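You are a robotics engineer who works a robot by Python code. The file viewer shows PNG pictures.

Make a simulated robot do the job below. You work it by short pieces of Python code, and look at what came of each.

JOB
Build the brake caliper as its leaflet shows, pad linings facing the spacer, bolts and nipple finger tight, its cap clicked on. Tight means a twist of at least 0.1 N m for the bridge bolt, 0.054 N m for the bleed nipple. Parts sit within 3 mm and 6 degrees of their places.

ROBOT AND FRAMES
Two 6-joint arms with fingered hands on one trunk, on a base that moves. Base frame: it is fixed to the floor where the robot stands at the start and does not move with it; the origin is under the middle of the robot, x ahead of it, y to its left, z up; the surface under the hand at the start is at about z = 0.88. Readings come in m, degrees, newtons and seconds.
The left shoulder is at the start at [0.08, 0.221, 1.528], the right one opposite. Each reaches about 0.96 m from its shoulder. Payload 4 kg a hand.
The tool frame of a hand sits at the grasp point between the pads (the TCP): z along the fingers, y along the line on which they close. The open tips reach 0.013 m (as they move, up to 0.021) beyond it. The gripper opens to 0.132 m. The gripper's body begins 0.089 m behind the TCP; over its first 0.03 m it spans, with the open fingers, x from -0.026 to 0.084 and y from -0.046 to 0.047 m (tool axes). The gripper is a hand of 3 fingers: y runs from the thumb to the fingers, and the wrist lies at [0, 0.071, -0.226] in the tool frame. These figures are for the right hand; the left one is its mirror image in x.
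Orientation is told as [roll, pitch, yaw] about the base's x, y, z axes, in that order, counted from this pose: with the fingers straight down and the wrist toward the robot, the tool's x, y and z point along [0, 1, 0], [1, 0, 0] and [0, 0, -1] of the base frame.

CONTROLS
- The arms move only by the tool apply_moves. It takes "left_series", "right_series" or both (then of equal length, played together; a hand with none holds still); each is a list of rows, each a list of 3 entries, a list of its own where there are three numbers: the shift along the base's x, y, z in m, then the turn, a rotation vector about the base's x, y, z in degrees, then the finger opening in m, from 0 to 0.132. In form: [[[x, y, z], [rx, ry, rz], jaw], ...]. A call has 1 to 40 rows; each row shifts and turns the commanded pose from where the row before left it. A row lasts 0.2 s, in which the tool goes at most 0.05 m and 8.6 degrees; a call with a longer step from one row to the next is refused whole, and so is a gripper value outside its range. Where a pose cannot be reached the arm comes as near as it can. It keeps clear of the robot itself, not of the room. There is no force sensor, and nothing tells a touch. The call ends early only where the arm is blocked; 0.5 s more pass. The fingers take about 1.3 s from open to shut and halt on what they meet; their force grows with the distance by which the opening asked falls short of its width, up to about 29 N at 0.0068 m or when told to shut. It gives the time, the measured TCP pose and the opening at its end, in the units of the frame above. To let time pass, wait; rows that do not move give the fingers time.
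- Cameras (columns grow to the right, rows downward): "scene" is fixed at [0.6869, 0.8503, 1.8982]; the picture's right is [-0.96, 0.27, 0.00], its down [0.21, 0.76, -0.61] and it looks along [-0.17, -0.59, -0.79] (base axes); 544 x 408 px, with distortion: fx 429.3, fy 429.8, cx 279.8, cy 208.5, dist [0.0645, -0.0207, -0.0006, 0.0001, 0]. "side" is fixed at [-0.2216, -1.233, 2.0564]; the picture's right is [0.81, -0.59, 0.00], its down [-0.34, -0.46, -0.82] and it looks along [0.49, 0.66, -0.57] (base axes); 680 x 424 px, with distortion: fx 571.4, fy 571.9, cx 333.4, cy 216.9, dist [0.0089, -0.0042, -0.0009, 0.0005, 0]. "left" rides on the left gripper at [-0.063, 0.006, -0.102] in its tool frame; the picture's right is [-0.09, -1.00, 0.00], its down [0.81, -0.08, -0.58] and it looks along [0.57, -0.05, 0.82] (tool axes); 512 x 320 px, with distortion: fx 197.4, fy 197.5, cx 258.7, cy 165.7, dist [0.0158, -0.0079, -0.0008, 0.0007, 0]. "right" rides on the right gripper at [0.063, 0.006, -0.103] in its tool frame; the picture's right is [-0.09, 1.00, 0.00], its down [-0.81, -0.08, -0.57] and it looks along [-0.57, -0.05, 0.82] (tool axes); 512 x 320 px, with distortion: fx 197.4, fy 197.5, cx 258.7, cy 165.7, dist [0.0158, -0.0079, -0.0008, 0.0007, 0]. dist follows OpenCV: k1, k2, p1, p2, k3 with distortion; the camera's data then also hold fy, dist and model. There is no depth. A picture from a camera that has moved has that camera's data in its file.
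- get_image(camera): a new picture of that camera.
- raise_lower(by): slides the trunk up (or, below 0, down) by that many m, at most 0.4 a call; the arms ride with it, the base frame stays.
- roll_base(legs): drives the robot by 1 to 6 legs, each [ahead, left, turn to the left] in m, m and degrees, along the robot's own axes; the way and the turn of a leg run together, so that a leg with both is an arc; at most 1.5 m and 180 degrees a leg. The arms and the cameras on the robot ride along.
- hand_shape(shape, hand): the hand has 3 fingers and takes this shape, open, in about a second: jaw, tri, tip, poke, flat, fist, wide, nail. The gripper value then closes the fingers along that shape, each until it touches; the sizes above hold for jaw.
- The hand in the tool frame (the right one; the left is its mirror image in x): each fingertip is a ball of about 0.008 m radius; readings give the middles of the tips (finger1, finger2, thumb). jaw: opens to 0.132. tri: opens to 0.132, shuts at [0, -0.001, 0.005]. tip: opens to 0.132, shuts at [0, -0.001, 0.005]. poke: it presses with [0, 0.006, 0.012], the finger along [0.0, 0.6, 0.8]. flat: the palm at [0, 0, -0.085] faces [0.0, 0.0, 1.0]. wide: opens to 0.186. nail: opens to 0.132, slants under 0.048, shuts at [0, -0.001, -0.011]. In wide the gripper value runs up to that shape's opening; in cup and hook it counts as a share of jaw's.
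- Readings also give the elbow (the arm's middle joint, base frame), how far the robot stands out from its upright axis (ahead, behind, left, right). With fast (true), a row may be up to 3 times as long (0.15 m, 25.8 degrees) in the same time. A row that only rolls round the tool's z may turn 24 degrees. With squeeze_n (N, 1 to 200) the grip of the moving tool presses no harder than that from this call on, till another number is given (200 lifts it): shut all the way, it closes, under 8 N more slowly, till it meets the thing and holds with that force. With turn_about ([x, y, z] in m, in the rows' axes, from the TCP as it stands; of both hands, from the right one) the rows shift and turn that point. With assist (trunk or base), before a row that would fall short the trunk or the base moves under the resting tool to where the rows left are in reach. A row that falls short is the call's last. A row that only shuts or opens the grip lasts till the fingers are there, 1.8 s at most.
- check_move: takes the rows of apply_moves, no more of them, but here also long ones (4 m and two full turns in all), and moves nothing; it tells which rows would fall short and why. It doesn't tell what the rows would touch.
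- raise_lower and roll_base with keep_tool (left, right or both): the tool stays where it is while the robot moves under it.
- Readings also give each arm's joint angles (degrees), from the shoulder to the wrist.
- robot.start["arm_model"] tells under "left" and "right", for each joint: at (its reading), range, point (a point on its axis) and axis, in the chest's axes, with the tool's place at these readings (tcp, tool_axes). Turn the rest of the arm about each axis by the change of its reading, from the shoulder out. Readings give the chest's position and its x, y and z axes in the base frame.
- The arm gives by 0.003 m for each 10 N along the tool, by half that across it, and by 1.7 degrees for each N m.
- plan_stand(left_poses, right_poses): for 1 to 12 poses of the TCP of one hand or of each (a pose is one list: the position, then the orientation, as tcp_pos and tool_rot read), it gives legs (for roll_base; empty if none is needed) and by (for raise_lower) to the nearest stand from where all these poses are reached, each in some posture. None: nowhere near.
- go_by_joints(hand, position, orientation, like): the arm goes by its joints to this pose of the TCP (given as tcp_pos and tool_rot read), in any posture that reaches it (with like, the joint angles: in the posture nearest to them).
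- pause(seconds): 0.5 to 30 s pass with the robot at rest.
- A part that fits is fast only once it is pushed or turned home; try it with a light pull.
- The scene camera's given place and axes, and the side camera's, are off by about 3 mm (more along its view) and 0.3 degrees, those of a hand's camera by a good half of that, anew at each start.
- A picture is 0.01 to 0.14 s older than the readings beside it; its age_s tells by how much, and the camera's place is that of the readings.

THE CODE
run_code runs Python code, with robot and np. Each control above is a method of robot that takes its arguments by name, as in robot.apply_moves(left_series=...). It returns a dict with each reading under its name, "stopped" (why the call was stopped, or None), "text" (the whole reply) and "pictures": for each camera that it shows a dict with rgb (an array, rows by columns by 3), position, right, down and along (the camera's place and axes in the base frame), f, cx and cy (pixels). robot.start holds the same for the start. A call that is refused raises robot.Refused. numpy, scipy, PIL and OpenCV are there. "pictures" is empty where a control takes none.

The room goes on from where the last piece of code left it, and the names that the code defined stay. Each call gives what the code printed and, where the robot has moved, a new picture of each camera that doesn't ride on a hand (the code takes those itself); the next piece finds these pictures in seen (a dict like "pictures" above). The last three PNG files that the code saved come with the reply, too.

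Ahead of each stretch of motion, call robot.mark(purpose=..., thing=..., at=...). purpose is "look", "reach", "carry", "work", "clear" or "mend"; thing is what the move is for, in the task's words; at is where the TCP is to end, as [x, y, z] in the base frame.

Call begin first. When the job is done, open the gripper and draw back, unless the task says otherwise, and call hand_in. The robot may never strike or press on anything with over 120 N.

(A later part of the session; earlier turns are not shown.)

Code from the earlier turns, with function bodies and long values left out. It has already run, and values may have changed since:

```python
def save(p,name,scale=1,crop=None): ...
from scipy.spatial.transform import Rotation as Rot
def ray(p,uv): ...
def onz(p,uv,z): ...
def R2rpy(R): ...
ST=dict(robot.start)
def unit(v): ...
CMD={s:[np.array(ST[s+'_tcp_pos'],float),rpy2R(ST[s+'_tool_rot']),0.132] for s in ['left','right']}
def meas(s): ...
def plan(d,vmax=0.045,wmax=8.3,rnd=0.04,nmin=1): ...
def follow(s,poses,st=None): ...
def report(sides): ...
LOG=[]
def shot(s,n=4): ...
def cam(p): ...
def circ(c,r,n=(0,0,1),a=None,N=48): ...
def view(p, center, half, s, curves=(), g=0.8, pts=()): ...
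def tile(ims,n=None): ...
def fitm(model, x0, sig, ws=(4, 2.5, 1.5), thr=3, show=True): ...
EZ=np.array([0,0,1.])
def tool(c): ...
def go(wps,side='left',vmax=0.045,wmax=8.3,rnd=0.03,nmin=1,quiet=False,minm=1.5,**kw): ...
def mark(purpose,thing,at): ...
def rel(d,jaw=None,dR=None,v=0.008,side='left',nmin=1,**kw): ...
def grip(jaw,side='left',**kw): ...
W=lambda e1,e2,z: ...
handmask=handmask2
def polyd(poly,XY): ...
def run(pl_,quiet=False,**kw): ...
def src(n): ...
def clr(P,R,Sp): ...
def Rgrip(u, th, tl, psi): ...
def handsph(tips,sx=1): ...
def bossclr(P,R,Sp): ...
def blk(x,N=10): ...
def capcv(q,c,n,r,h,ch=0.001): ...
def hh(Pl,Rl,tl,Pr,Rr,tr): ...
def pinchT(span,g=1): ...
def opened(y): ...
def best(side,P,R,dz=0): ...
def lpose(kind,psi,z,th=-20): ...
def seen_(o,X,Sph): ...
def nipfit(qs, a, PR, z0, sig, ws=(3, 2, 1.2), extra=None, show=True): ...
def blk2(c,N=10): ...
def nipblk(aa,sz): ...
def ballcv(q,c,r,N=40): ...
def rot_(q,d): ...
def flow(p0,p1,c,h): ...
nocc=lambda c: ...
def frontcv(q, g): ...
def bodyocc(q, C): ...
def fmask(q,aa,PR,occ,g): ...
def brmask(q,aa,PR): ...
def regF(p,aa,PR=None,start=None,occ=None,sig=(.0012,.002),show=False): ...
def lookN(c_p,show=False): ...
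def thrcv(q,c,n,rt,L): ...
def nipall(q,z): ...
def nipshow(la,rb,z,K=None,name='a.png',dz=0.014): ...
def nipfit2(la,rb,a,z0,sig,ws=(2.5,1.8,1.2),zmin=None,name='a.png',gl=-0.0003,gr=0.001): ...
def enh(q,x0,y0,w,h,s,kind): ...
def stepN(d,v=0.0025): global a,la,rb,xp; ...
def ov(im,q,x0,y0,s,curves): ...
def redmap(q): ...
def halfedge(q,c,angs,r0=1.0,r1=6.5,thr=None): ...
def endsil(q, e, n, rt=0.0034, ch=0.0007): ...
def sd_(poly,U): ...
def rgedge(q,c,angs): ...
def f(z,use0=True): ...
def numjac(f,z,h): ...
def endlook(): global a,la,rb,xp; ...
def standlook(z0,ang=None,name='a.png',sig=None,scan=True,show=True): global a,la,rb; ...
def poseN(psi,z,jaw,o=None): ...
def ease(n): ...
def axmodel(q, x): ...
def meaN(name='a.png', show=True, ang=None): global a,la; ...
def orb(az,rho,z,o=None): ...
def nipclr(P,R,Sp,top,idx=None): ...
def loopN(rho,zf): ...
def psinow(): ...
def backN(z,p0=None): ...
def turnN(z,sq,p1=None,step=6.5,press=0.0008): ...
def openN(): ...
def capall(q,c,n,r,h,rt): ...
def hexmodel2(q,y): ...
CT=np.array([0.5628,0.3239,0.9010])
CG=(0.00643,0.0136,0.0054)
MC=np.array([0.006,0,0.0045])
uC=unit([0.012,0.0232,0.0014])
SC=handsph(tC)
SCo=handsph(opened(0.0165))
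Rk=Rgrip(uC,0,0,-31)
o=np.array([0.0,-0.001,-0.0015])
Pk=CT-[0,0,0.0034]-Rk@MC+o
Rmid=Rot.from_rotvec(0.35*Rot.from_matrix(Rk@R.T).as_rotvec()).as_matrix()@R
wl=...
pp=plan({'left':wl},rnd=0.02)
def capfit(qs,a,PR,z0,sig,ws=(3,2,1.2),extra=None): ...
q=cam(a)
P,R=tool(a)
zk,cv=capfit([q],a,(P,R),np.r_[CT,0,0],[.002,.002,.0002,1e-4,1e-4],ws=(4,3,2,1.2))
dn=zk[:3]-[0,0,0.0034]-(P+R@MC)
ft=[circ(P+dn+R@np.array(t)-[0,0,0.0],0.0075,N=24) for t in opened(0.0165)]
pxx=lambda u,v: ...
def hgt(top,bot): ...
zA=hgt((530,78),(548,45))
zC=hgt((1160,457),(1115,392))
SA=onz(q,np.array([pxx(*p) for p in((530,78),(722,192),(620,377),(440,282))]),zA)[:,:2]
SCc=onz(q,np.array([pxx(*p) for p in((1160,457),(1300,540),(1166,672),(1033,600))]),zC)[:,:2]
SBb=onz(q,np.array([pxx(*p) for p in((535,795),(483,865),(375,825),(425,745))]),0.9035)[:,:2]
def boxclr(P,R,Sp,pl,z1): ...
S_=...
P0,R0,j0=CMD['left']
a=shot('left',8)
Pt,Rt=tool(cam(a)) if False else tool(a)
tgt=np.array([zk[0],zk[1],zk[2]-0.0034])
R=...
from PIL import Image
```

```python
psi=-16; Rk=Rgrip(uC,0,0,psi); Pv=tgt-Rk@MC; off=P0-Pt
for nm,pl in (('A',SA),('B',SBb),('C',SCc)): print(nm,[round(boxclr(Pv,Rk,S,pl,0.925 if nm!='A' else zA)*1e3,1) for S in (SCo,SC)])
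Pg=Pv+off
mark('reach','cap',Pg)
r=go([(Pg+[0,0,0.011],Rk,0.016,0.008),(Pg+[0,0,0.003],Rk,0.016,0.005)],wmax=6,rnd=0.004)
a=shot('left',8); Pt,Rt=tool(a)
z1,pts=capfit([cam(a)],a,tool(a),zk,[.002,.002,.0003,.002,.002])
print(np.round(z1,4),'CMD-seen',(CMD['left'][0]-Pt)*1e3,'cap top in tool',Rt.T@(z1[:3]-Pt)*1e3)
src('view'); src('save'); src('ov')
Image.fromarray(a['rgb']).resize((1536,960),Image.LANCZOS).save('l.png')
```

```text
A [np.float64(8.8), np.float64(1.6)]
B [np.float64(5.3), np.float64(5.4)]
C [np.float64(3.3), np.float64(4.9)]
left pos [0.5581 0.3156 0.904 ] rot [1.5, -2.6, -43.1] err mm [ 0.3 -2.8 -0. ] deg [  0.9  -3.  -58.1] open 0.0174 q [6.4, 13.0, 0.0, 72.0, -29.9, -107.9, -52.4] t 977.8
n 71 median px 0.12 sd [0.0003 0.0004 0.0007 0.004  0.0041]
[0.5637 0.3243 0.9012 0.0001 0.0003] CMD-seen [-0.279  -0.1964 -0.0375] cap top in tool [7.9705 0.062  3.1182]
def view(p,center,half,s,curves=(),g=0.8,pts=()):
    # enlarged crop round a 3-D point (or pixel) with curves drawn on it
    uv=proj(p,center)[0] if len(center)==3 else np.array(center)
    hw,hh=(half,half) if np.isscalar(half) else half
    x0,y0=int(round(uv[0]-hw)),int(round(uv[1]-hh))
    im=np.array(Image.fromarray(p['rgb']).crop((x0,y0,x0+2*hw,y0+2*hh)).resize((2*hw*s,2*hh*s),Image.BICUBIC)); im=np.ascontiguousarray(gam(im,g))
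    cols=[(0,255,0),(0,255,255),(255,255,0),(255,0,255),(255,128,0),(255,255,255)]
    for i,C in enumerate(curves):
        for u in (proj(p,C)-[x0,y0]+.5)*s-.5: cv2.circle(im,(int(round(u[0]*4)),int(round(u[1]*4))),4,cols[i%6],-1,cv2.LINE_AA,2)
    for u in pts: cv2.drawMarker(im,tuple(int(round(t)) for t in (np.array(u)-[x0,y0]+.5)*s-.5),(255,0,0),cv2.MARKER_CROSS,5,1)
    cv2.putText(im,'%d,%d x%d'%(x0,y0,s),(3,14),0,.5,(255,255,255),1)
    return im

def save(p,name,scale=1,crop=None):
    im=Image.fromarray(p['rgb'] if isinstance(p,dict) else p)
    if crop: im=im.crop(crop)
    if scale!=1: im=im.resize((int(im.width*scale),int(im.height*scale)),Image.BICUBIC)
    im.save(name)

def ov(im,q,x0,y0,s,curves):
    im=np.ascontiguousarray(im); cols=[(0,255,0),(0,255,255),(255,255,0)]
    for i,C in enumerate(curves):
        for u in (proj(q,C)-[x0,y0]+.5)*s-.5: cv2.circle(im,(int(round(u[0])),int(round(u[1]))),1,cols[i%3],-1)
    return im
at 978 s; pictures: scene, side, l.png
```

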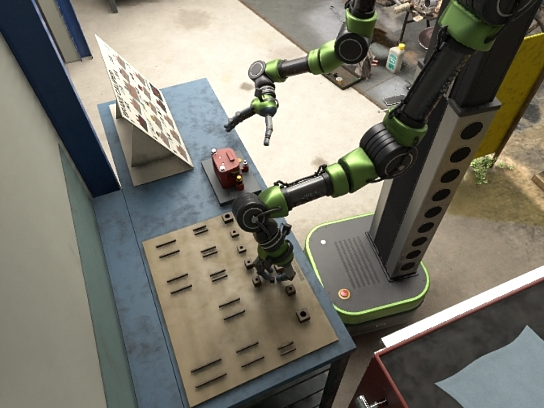

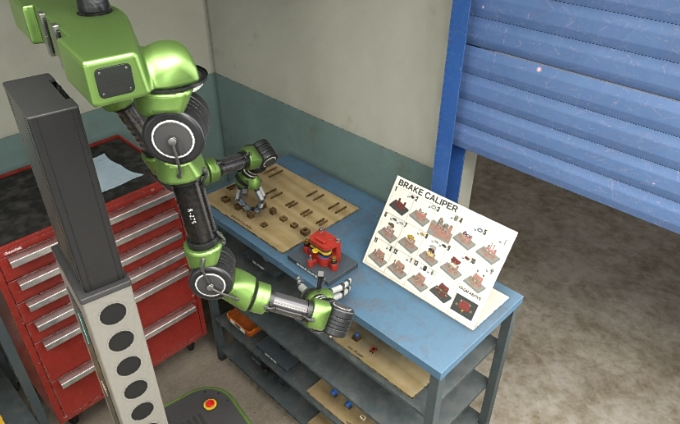

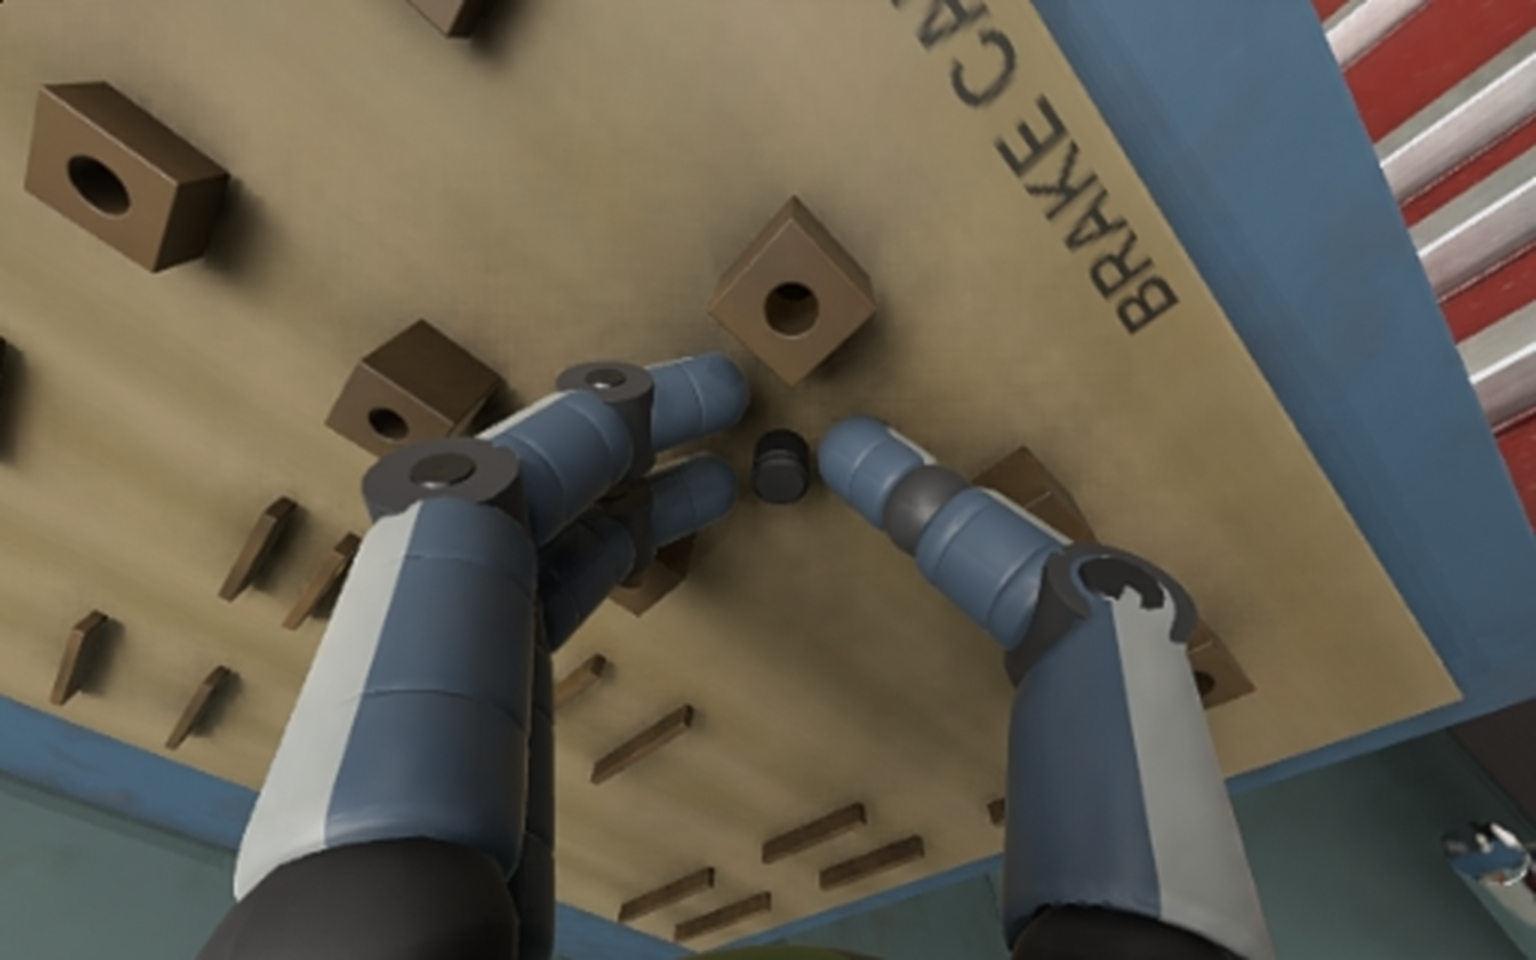

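```python
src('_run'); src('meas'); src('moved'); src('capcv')
print(CMD['left'][0],ST['left_tcp_pos'],ST['left_tool_rot'],tool(a)[0],tool(cam(a))[0])
print(Rot.from_matrix(CMD['left'][1]@tool(a)[1].T).as_rotvec(degrees=True))
q=cam(a)
save(np.hstack([view(q,z1[:3],40,10,g=0.55),view(q,z1[:3],40,10,curves=pts,g=0.55)]),'c.png')
```

```text
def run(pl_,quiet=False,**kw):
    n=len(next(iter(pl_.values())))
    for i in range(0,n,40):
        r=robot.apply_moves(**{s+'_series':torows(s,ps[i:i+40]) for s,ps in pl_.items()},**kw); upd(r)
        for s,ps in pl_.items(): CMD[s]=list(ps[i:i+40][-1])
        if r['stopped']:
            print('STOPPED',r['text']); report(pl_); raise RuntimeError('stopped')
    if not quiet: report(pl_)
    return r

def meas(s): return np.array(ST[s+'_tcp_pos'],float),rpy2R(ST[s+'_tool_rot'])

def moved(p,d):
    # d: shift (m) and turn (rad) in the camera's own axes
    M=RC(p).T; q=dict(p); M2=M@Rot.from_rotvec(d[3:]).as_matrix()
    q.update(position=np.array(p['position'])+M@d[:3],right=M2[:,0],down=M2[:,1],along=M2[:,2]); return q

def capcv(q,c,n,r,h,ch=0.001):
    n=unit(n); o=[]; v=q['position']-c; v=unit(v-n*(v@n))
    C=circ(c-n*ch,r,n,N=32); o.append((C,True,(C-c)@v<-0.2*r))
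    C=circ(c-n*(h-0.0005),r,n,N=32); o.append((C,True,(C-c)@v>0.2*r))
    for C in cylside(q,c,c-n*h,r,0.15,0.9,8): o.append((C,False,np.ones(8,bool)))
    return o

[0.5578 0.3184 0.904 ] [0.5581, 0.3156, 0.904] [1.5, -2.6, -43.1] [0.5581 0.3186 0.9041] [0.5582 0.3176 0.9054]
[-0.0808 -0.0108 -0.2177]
at 978 s; pictures: c.png
```

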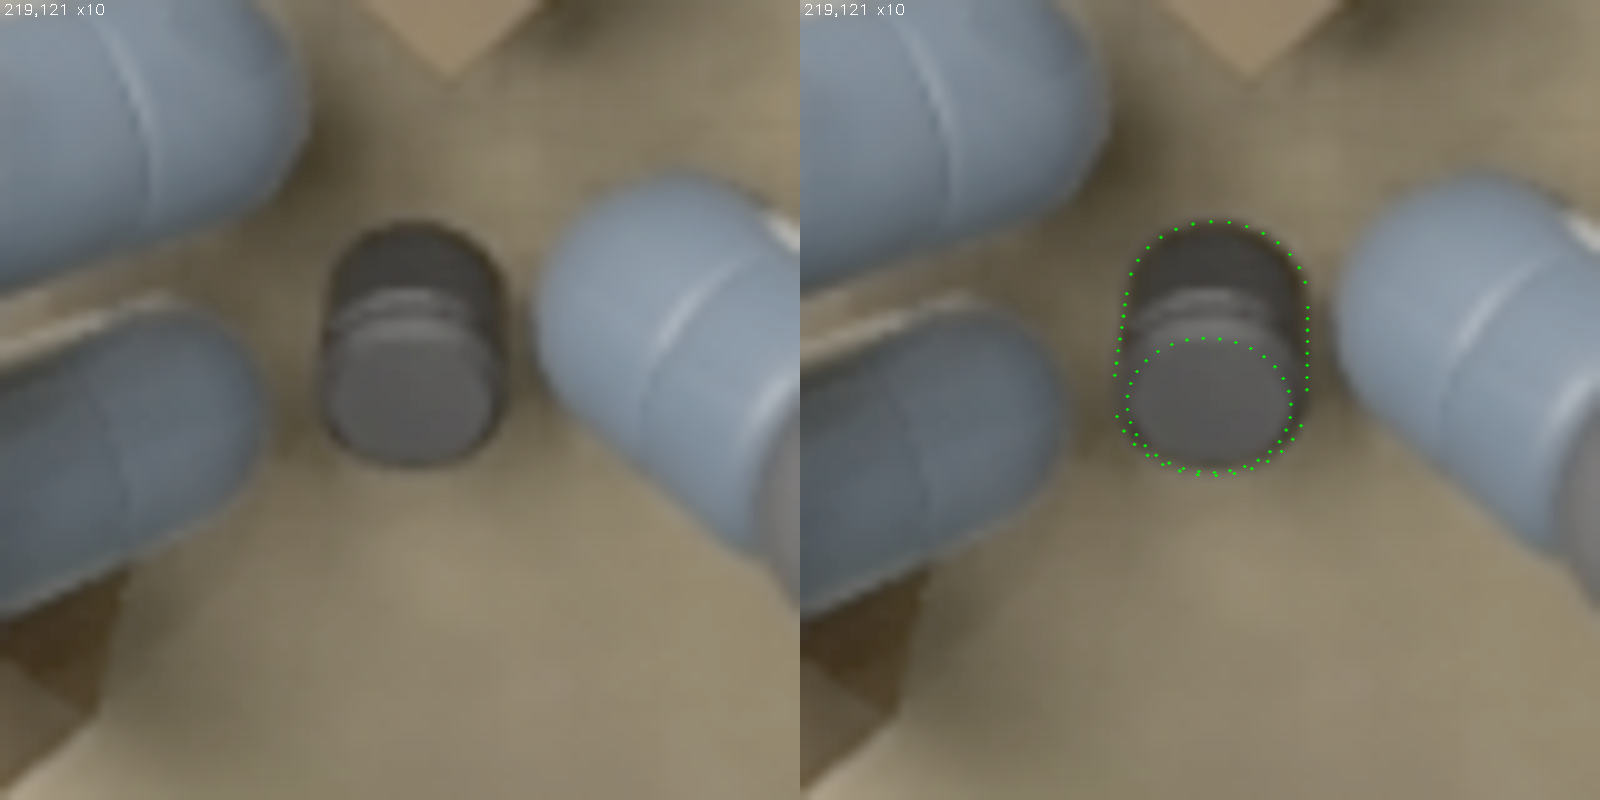

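```python
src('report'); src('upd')
r=robot.get_image(camera='left'); print(r['text'][:1500])
print([k for k in r if k!='pictures'])
```

```text
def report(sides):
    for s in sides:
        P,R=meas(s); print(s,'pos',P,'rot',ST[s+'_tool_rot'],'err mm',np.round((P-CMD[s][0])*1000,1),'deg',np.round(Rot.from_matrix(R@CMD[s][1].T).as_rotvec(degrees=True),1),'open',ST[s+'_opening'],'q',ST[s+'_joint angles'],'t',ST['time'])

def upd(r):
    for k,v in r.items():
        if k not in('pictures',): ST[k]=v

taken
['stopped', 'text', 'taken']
at 978 s; pictures: none, as the robot has not moved
```

```python
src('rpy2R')
import types
mine={'P0','R0','j0','off','tgt','psi','Pv','Pg','pts','q','z1','nm','pl','Pc','R','S','Pt','Rt','n','r','a'}
def names(co):
    s=set(co.co_names)
    for c in co.co_consts:
        if isinstance(c,types.CodeType): s|=names(c)
    return s
for k,f in list(globals().items()):
    if isinstance(f,types.FunctionType) and f.__globals__ is globals():
        u=names(f.__code__)&mine
        if u: print(k,u)
for p in LOG[-40:]:
    if p['side']=='left': print(p['i'],np.round((p['tcp'][0]-tool(p)[0])*1e3,1),np.round((p['cmd'][0]-tool(p)[0])*1e3,1))
```

```text
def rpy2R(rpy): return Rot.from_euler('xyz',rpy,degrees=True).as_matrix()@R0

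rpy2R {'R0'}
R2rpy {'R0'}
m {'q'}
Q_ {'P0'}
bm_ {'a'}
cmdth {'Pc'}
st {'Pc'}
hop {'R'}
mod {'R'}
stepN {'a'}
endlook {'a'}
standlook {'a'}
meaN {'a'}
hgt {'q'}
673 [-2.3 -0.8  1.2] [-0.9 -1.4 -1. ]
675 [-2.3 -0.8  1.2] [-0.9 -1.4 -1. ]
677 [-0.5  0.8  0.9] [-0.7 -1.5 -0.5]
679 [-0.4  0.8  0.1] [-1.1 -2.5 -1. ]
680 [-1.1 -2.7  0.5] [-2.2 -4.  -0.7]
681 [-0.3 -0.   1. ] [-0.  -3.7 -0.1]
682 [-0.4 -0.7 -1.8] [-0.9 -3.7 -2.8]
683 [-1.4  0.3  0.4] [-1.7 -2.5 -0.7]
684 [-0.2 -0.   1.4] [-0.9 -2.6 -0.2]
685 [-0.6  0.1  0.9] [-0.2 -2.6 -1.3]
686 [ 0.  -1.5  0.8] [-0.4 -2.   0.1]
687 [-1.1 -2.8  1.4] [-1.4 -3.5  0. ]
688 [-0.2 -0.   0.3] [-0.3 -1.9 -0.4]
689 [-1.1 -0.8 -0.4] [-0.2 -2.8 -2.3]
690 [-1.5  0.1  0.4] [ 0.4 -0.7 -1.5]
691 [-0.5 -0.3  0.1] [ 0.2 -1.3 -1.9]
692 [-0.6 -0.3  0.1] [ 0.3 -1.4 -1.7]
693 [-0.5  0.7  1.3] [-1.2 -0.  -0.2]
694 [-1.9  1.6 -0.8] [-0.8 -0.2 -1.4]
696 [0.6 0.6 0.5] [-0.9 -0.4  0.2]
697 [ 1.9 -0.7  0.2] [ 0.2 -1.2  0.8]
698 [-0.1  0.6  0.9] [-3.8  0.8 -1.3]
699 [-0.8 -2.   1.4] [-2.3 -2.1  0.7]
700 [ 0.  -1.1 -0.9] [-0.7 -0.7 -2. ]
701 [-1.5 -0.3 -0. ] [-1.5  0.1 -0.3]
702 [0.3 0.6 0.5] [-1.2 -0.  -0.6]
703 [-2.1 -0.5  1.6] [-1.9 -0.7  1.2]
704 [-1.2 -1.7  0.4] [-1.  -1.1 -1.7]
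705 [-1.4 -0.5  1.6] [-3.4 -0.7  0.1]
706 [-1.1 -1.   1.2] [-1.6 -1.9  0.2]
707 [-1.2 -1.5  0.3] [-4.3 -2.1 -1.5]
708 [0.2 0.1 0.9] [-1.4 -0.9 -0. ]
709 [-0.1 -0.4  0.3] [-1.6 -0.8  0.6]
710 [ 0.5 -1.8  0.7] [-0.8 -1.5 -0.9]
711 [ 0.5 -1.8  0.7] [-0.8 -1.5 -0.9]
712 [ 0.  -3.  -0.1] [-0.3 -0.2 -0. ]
at 978 s; pictures: none, as the robot has not moved
```

```python
R0=np.array([[0,1,0],[1,0,0],[0,0,-1.]])
report(['left'])
d=z1[:3]-[0,0,0.0034]-(Pt+Rt@MC); print(d*1e3); d[2]=-0.0024
r=rel(d,v=0.004)
a=shot('left',8); Pt,Rt=tool(a)
zz=z1.copy(); zz[:3]=Pt+Rt@np.array([0.006,0,0.001])
for sg in (.0003,.003):
    z2,pts=capfit([cam(a)],a,tool(a),zz,[.002,.002,sg,.002,.002])
    print(np.round(z2,4),'CMD-seen',(CMD['left'][0]-Pt)*1e3,'cap top in tool',Rt.T@(z2[:3]-Pt)*1e3)
print(ST['left_fingertips'])
q=cam(a)
save(np.hstack([view(q,z2[:3],40,10,g=0.55),view(q,z2[:3],40,10,curves=pts,g=0.55)]),'c.png')
```

```text
left pos [0.5581 0.3156 0.904 ] rot [1.5, -2.6, -43.1] err mm [ 0.3 -2.8 -0. ] deg [0.2 0.  0.3] open 0.0174 q [6.4, 13.0, 0.0, 72.0, -29.9, -107.9, -52.4] t 977.8
[ 1.3202  1.4141 -1.9671]
left pos [0.5588 0.3197 0.9036] rot [1.6, -2.7, -43.2] err mm [-0.3 -0.1  2. ] deg [ 0.2 -0.1  0.2] open 0.0174 q [6.6, 13.3, 0.0, 71.3, -30.0, -107.4, -52.4] t 978.5
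n 65 median px 0.14 sd [0.0004 0.0004 0.0009 0.004  0.004 ]
[0.5634 0.3237 0.9015 0.     0.0004] CMD-seen [-0.0769 -0.1736 -0.5358] cap top in tool [5.5804 0.5321 0.8108]
n 66 median px 0.14 sd [0.0006 0.0006 0.0013 0.004  0.004 ]
[ 0.5632  0.3234  0.9022 -0.      0.0003] CMD-seen [-0.0769 -0.1736 -0.5358] cap top in tool [5.1791 0.5754 0.1518]
[[-0.0124, 0.0146, 0.0046], [0.0116, 0.0157, 0.0049], [-0.0005, -0.0176, 0.0038]]
at 979 s; pictures: scene, side, c.png
```

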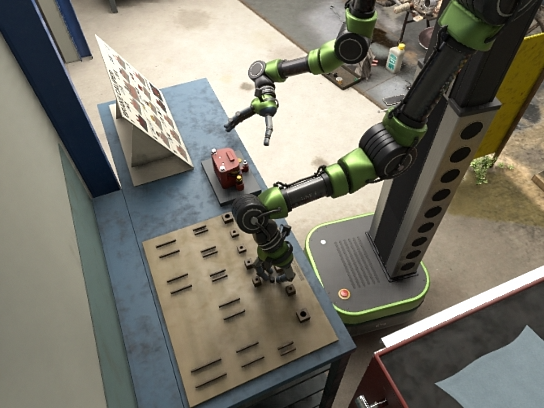

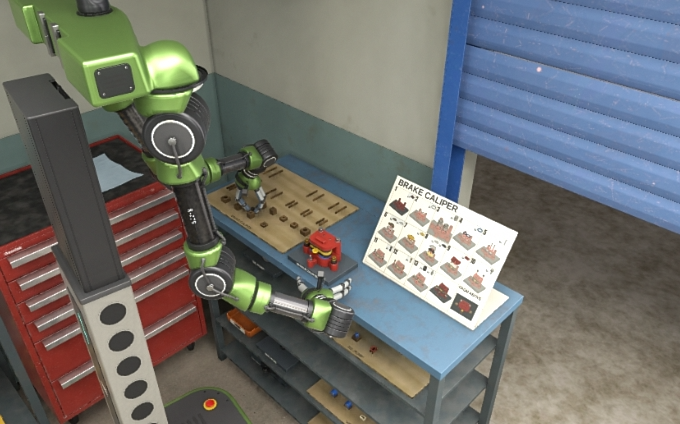

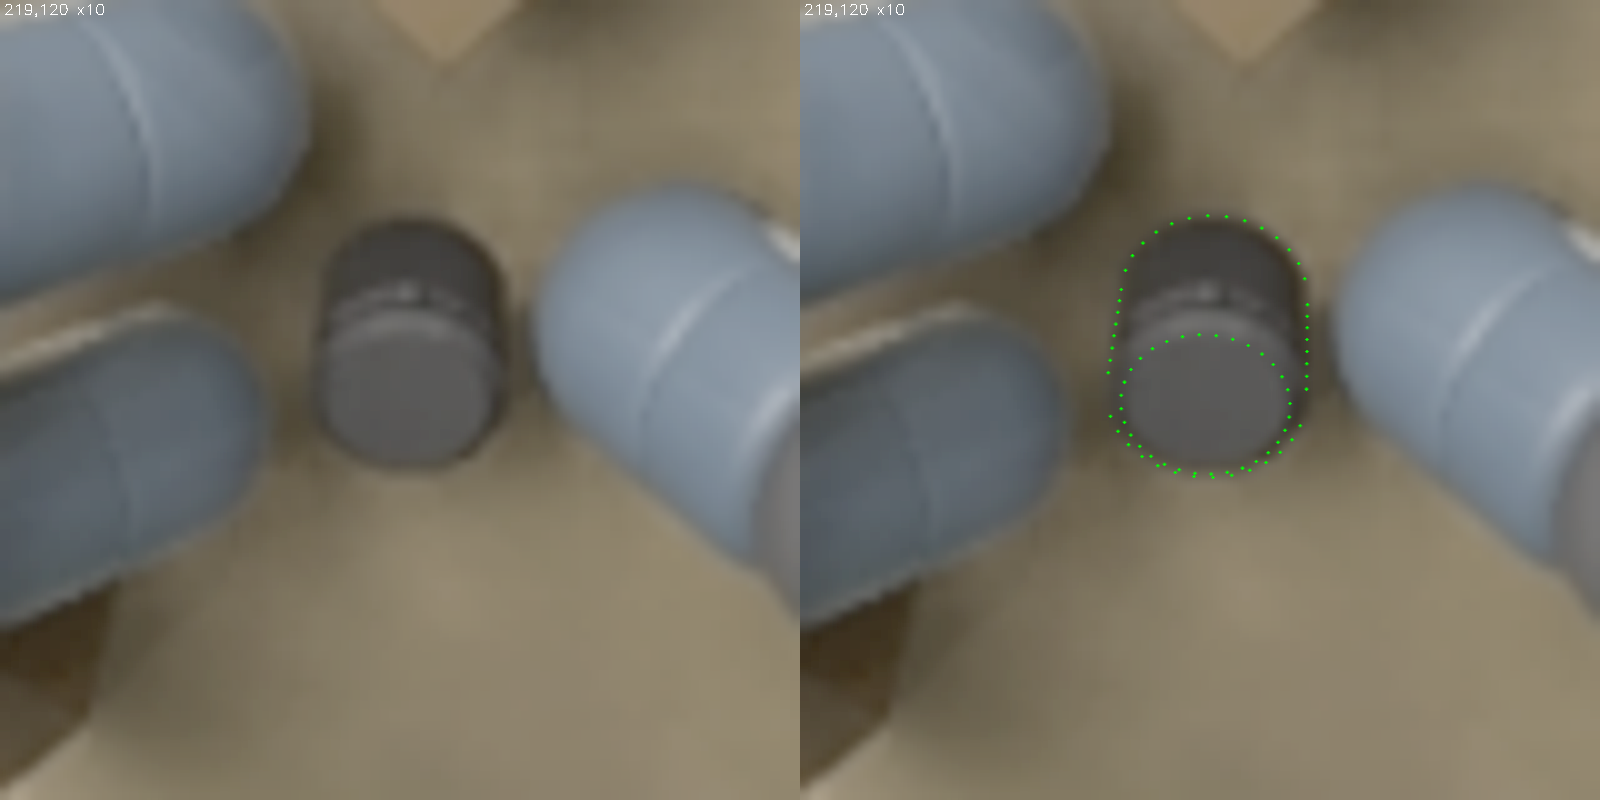

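```python
r=grip(0.0,squeeze_n=6)
a=shot('left',8); Pt,Rt=tool(a)
zz=z2.copy(); zz[:3]=Pt+Rt@np.array([0.0057,0,0.0008])
z3,pts=capfit([cam(a)],a,tool(a),zz,[.002,.002,.0005,.05,.05])
print(np.round(z3,4),'cap top in tool',Rt.T@(z3[:3]-Pt)*1e3)
q=cam(a)
save(np.hstack([view(q,z3[:3],40,10,g=0.55),view(q,z3[:3],40,10,curves=pts,g=0.55)]),'c.png')
```

```text
opening 0.0058 [[-0.0122, 0.0078, 0.0049], [0.012, 0.0131, 0.0061], [-0.0002, -0.0125, 0.0037]] [0.5586, 0.32, 0.9036] t 979.4
n 49 median px 0.27 sd [0.001  0.001  0.002  0.0419 0.0373]
[ 0.5613  0.3201  0.9064 -0.0306 -0.1432] cap top in tool [ 1.5714  1.9859 -4.224 ]
at 979 s; pictures: scene, side, c.png
```

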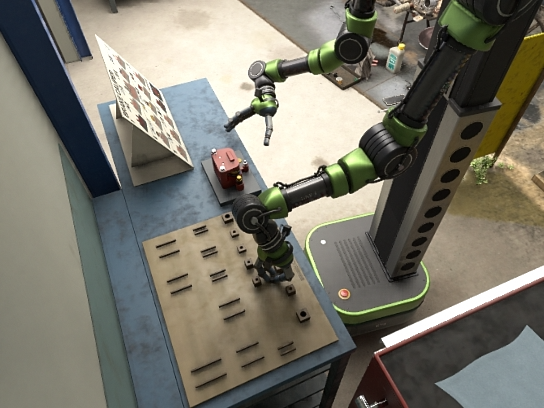

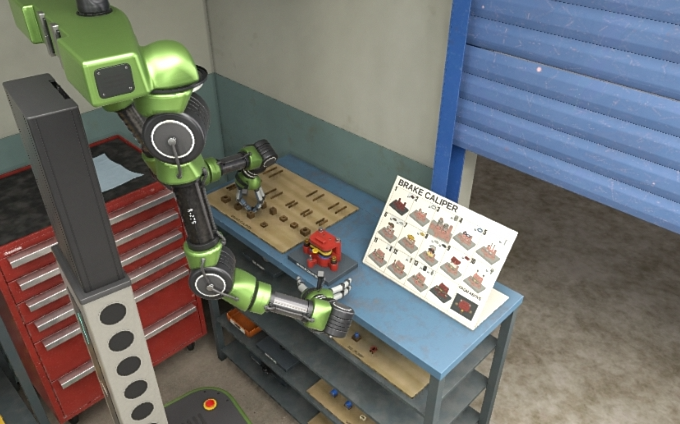

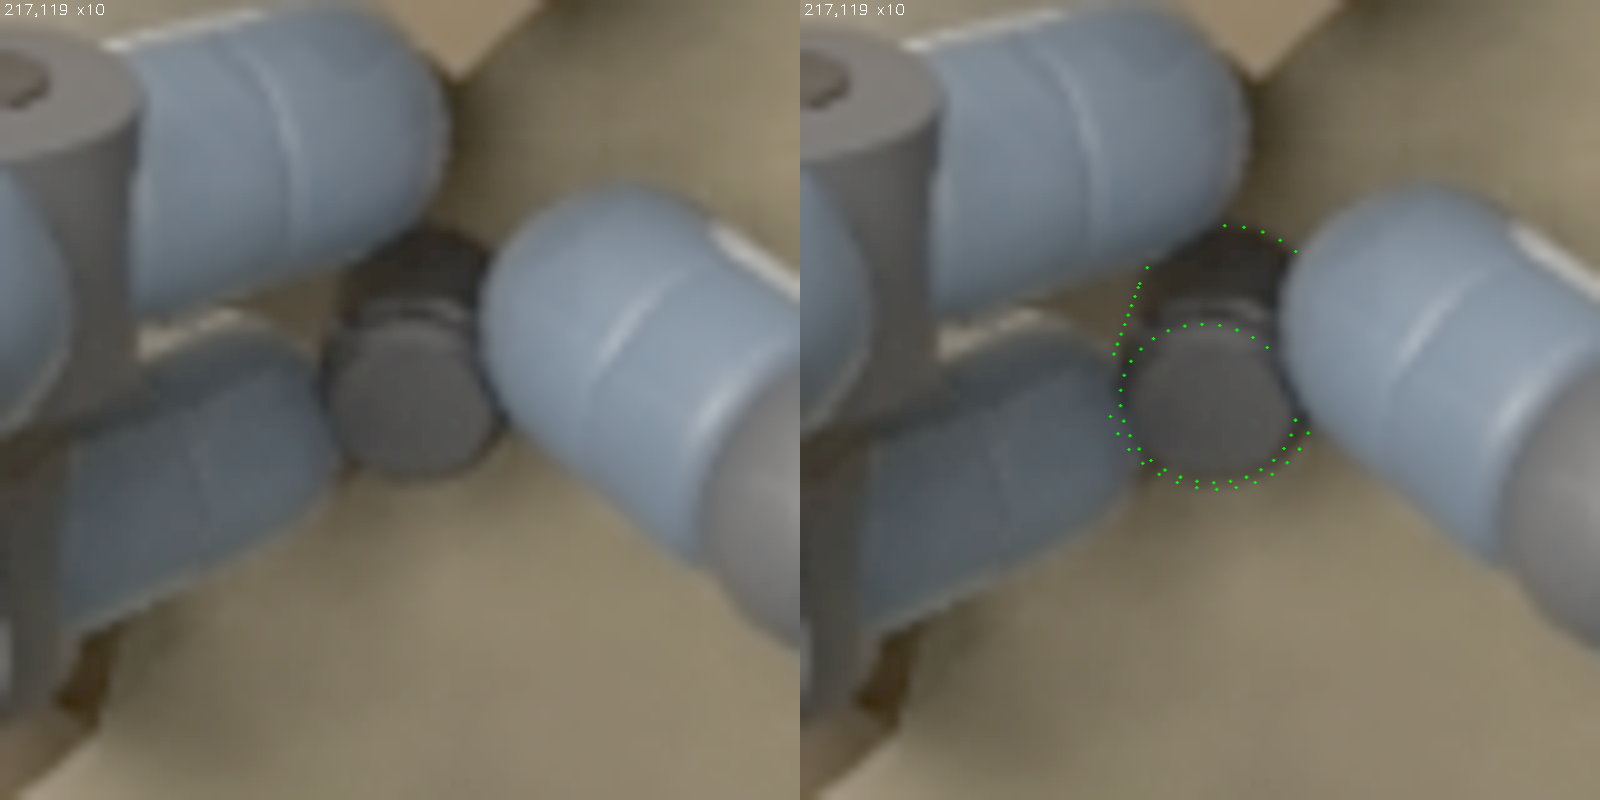

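```python
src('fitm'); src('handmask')
def capT(z,tips):
    # z: dx,dy (axis offset from the tips' middle), top height above it, tilt x, tilt y (tool axes)
    m=(np.array(tips[1])+np.array(tips[2]))/2; n=unit([z[3],z[4],-1.]); return m+np.array([z[0],z[1],0])+n*z[2],n
def capfitT(qs,a,PR,z0,sig,ws=(2,1.2,1.0),top=False,extra=None):
    Pt,Rt=PR
    def cv(q,z):
        c,n=capT(z,a['tips']); f=capall if top else (lambda q,c,n,r,h,rt: capcv(q,c,n,r,h)); return f(q,Pt+Rt@c,Rt@n,*CG)
    K=[[k&handmask(q,C,a,grow=0.0005,PR=PR)&(extra(q,C) if extra else True) for C,cl,k in cv(q,z0)] for q in qs]
    m=lambda z:[(q,C,'any',cl,k) for q,ks in zip(qs,K) for (C,cl,_),k in zip(cv(q,z),ks)]
    z,E=fitm(m,z0,sig,ws=ws,thr=1.5); M=m(z)
    return z,[np.vstack([k[1][k[4]] for k in M if k[0] is q]) for q in qs]
zt,pts=capfitT([q],a,tool(a),np.array([0,0,0.0037,0,0.08]),[.0005,.0004,.001,.1,.1])
c,n=capT(zt,a['tips']); print(zt,c*1e3,'axis base',np.degrees(Rt@n))
save(np.hstack([view(q,z3[:3],30,14,g=0.45),view(q,z3[:3],30,14,curves=pts+[circ(Pt+Rt@c,CG[2],Rt@n,N=32)],g=0.45)]),'c.png')
```

```text
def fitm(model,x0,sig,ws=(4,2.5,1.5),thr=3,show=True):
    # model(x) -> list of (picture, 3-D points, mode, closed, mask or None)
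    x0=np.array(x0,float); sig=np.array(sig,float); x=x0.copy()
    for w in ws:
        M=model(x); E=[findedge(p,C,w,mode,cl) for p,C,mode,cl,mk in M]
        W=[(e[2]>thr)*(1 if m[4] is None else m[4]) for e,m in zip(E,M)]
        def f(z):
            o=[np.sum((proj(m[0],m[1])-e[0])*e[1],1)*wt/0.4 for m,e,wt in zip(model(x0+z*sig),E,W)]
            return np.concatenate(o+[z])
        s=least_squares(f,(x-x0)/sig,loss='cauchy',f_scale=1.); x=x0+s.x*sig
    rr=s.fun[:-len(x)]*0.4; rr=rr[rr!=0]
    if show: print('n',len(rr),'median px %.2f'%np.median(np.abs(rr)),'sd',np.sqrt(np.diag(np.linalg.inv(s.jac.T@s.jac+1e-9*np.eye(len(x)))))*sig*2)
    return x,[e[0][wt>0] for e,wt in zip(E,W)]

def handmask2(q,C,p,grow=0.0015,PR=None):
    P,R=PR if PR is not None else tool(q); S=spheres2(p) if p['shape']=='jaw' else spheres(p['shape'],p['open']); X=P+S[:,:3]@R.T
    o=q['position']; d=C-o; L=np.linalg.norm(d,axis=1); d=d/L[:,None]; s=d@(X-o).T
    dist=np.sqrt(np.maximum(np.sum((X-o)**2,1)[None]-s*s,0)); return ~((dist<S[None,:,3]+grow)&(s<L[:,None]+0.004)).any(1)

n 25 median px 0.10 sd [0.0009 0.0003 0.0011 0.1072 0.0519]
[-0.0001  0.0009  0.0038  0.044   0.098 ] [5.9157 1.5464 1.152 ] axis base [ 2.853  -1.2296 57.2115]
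at 979 s; pictures: c.png
```

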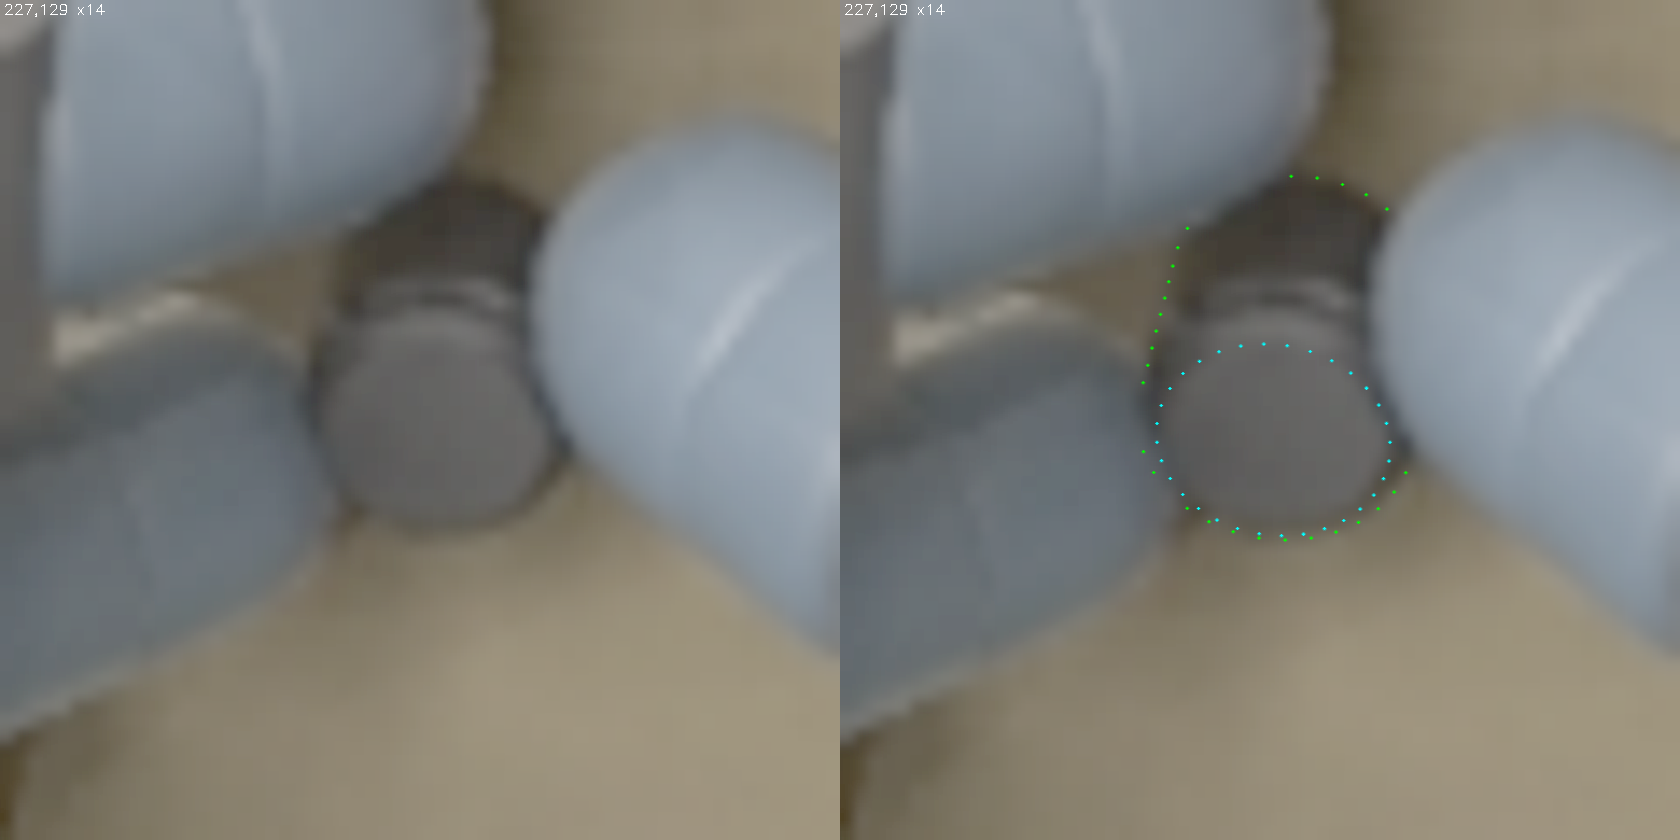

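```python
Rn=Rgrip(uC,0,0,-70); Pn=W(-0.044,0,0.031)-Rn@c
mark('carry','cap',Pn)
r=rel([0,0,0.02],v=0.007)
a=shot('left',8); Pt,Rt=tool(a); q=cam(a); print(a['tips'])
zt,pts=capfitT([q],a,tool(a),zt,[.0005,.0004,.001,.1,.1])
c,n=capT(zt,a['tips']); print(zt,c*1e3,'axis base',np.degrees(Rt@n))
save(np.hstack([view(q,Pt+Rt@c,30,14,g=0.45),view(q,Pt+Rt@c,30,14,curves=pts+[circ(Pt+Rt@c,CG[2],Rt@n,N=32)],g=0.45)]),'c.png')
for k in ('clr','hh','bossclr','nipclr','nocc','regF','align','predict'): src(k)
```

```text
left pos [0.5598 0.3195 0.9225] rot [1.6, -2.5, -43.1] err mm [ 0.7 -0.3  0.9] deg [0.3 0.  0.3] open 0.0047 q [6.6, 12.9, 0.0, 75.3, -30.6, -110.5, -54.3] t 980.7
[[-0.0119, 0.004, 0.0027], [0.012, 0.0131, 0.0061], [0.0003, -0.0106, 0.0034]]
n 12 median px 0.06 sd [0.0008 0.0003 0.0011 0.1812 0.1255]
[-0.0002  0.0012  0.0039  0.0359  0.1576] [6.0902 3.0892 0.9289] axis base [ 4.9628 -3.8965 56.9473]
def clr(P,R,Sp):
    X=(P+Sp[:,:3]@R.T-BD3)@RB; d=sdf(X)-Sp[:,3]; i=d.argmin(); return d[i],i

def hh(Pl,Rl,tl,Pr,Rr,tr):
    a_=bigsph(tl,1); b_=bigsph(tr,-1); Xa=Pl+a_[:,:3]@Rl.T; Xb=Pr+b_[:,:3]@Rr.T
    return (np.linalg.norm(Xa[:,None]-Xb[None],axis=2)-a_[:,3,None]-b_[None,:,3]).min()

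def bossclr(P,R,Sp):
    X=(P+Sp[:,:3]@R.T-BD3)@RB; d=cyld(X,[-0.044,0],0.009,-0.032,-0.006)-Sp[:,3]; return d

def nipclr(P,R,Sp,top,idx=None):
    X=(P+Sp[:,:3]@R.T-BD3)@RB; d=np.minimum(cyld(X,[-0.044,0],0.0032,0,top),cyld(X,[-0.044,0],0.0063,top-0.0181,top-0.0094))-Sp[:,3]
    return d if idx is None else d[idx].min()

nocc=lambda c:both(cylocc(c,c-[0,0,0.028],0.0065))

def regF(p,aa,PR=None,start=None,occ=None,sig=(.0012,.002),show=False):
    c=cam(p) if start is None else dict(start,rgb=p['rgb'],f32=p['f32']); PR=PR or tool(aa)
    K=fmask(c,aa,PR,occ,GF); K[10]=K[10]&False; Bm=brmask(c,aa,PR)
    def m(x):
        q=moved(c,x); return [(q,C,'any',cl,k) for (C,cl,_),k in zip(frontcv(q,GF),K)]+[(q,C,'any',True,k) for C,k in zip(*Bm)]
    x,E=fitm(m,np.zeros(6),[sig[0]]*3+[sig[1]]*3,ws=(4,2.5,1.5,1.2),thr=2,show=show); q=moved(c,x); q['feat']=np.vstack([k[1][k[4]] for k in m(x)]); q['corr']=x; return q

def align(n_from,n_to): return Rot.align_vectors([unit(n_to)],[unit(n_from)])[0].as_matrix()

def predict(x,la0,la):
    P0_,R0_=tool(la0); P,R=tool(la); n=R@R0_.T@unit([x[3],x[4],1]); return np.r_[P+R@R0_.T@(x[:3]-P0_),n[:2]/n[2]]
at 981 s; pictures: scene, side, c.png
```

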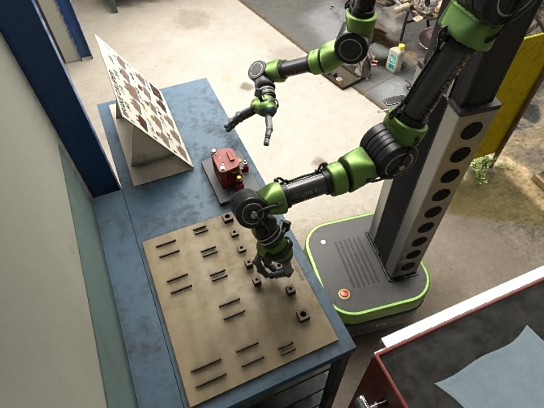

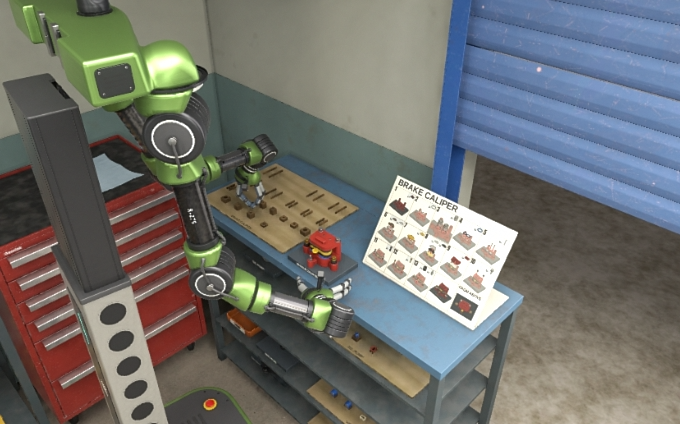

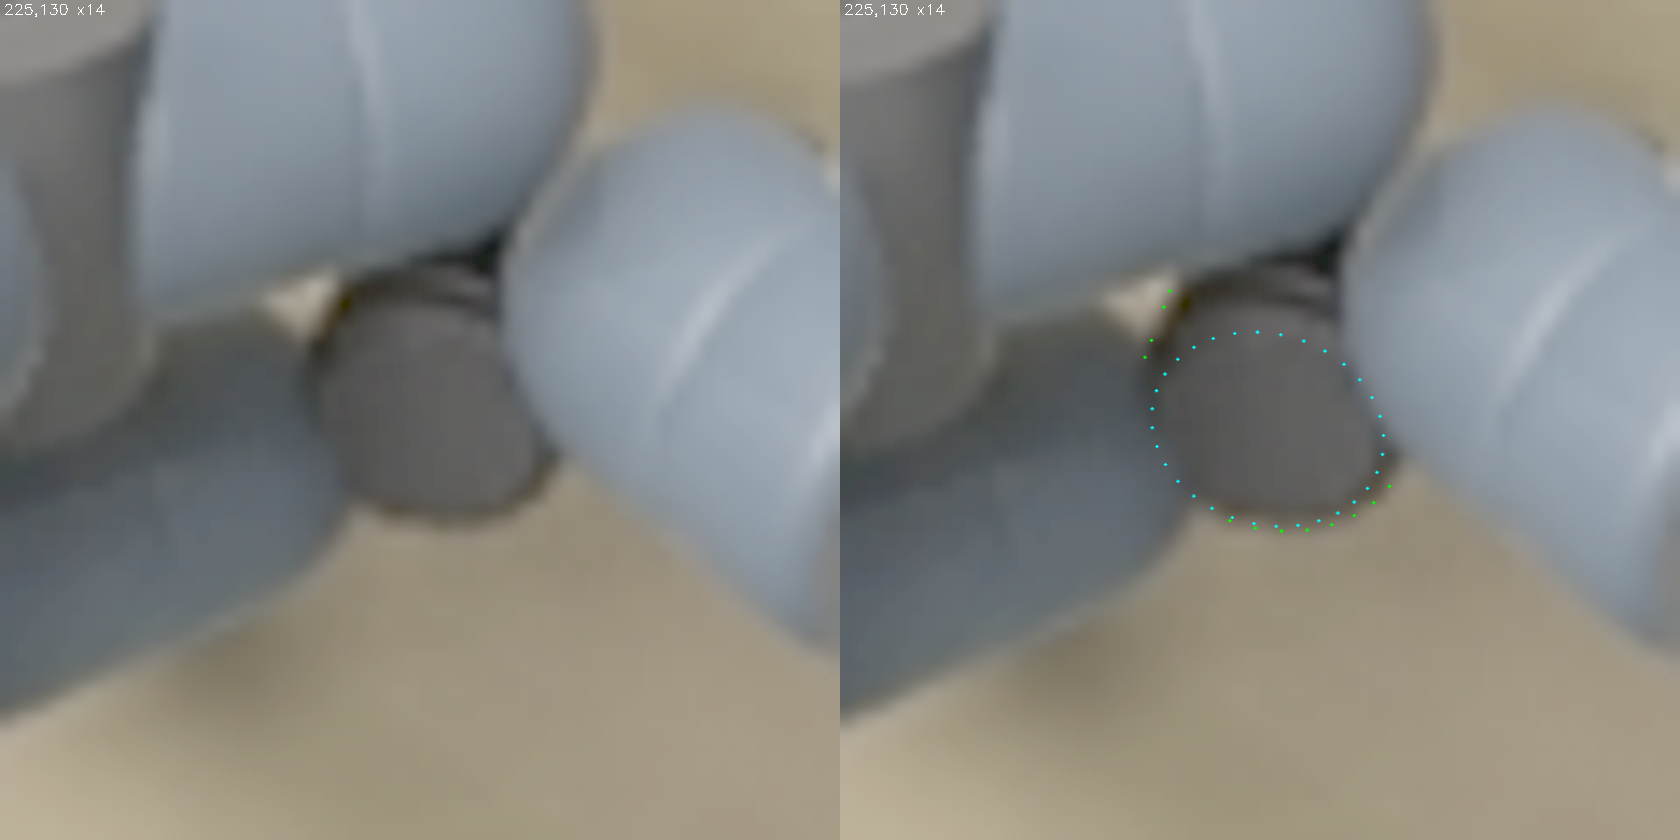

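```python
tp=np.array(a['tips']); uK=unit(tp[1]-tp[2]); print(uK)
SK=handsph(tp); cK=np.array([0.0061,0.0028,0.0009])
Rn=Rgrip(uK,0,0,-70); nK=Rn.T@EZ; print('up in tool',nK)
SKc=np.vstack([SK,[np.r_[cK-nK*0.0075,0.0065]],[np.r_[cK-nK*0.010,0.006]]])
offN=np.array([0.0012,-0.0015,-0.0014])
for psi_ in (-60,-65,-70,-75,-80):
    R_=Rgrip(uK,0,0,psi_)
    print(psi_,[ (round(clr(W(-0.044,0,h)-R_@cK,R_,SK)[0]*1e3,1)) for h in (0.031,0.026,0.021,0.0167)],'nip',round(nipclr(W(-0.044,0,0.0167)-R_@cK,R_,SK,0.0125)*1e3 if False else nipclr(W(-0.044,0,0.0167)-R_@cK,R_,SK,0.0125).min()*1e3,1),'boss',round(bossclr(W(-0.044,0,0.0167)-R_@cK,R_,SK).min()*1e3,1),best('left',W(-0.044,0,0.0167)-R_@cK,R_))
Pn=W(-0.044,0,0.032)-Rn@cK+offN
Pc0,Rc0,_=CMD['left']
wps=[(Pc0+[-0.004,-0.01,0.05],Rc0,0.0,0.03),(W(-0.062,0.05,0.05)-Rn@cK,Rn,0.0,0.045),(W(-0.049,0.002,0.04)-Rn@cK+offN,Rn,0.0,0.02),(Pn,Rn,0.0,0.008)]
pp=plan({'left':wps},rnd=0.015); print(len(pp['left']),follow('left',pp['left'])[0])
Pr,Rr=meas('right')
for P_,R_,j_ in pp['left']: print(np.round(P_,3),round(clr(P_,R_,SKc)[0]*1e3),round(nipclr(P_,R_,SKc,0.0125).min()*1e3),round(hh(P_,R_,tp,Pr,Rr,ST['right_fingertips'])*1e3))
```

```text
[0.4404 0.892  0.1016]
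up in tool [ 0.045   0.0911 -0.9948]
-60 [np.float64(3.0), np.float64(2.1), np.float64(2.1), np.float64(3.0)] nip 1.8 boss 9.0 (5, [-40, 22, 0, 66, -27, -110, -49])
-65 [np.float64(4.0), np.float64(3.1), np.float64(3.1), np.float64(4.0)] nip 1.8 boss 9.0 (7, [-41, 21, 0, 67, -29, -108, -54])
-70 [np.float64(4.9), np.float64(4.2), np.float64(4.2), np.float64(4.9)] nip 1.8 boss 9.0 (9, [-41, 21, 0, 68, -31, -106, -59])
-75 [np.float64(5.9), np.float64(5.2), np.float64(5.2), np.float64(5.9)] nip 1.8 boss 9.0 (11, [-41, 20, 0, 70, -32, -104, -63])
-80 [np.float64(6.8), np.float64(6.2), np.float64(6.2), np.float64(6.8)] nip 1.8 boss 9.0 (13, [-41, 19, 0, 71, -33, -102, -68])
16 -2.7497035697952015
[0.558 0.318 0.932] 17 311 375
[0.557 0.314 0.953] 38 314 377
[0.553 0.29  0.972] 58 303 362
[0.548 0.252 0.973] 59 274 330
[0.543 0.213 0.974] 60 240 299
[0.538 0.174 0.975] 61 203 270
[0.533 0.135 0.976] 62 169 233
[0.528 0.096 0.977] 63 135 198
[0.523 0.057 0.978] 49 99 163
[0.518 0.018 0.979] 36 68 129
[ 0.515 -0.018  0.979] 34 42 98
[ 0.522 -0.038  0.976] 24 24 83
[ 0.529 -0.055  0.971] 12 15 73
[ 0.535 -0.066  0.967] 10 9 68
[ 0.538 -0.068  0.963] 6 4 67
[ 0.54  -0.068  0.961] 4 2 67
at 981 s; pictures: none, as the robot has not moved
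```

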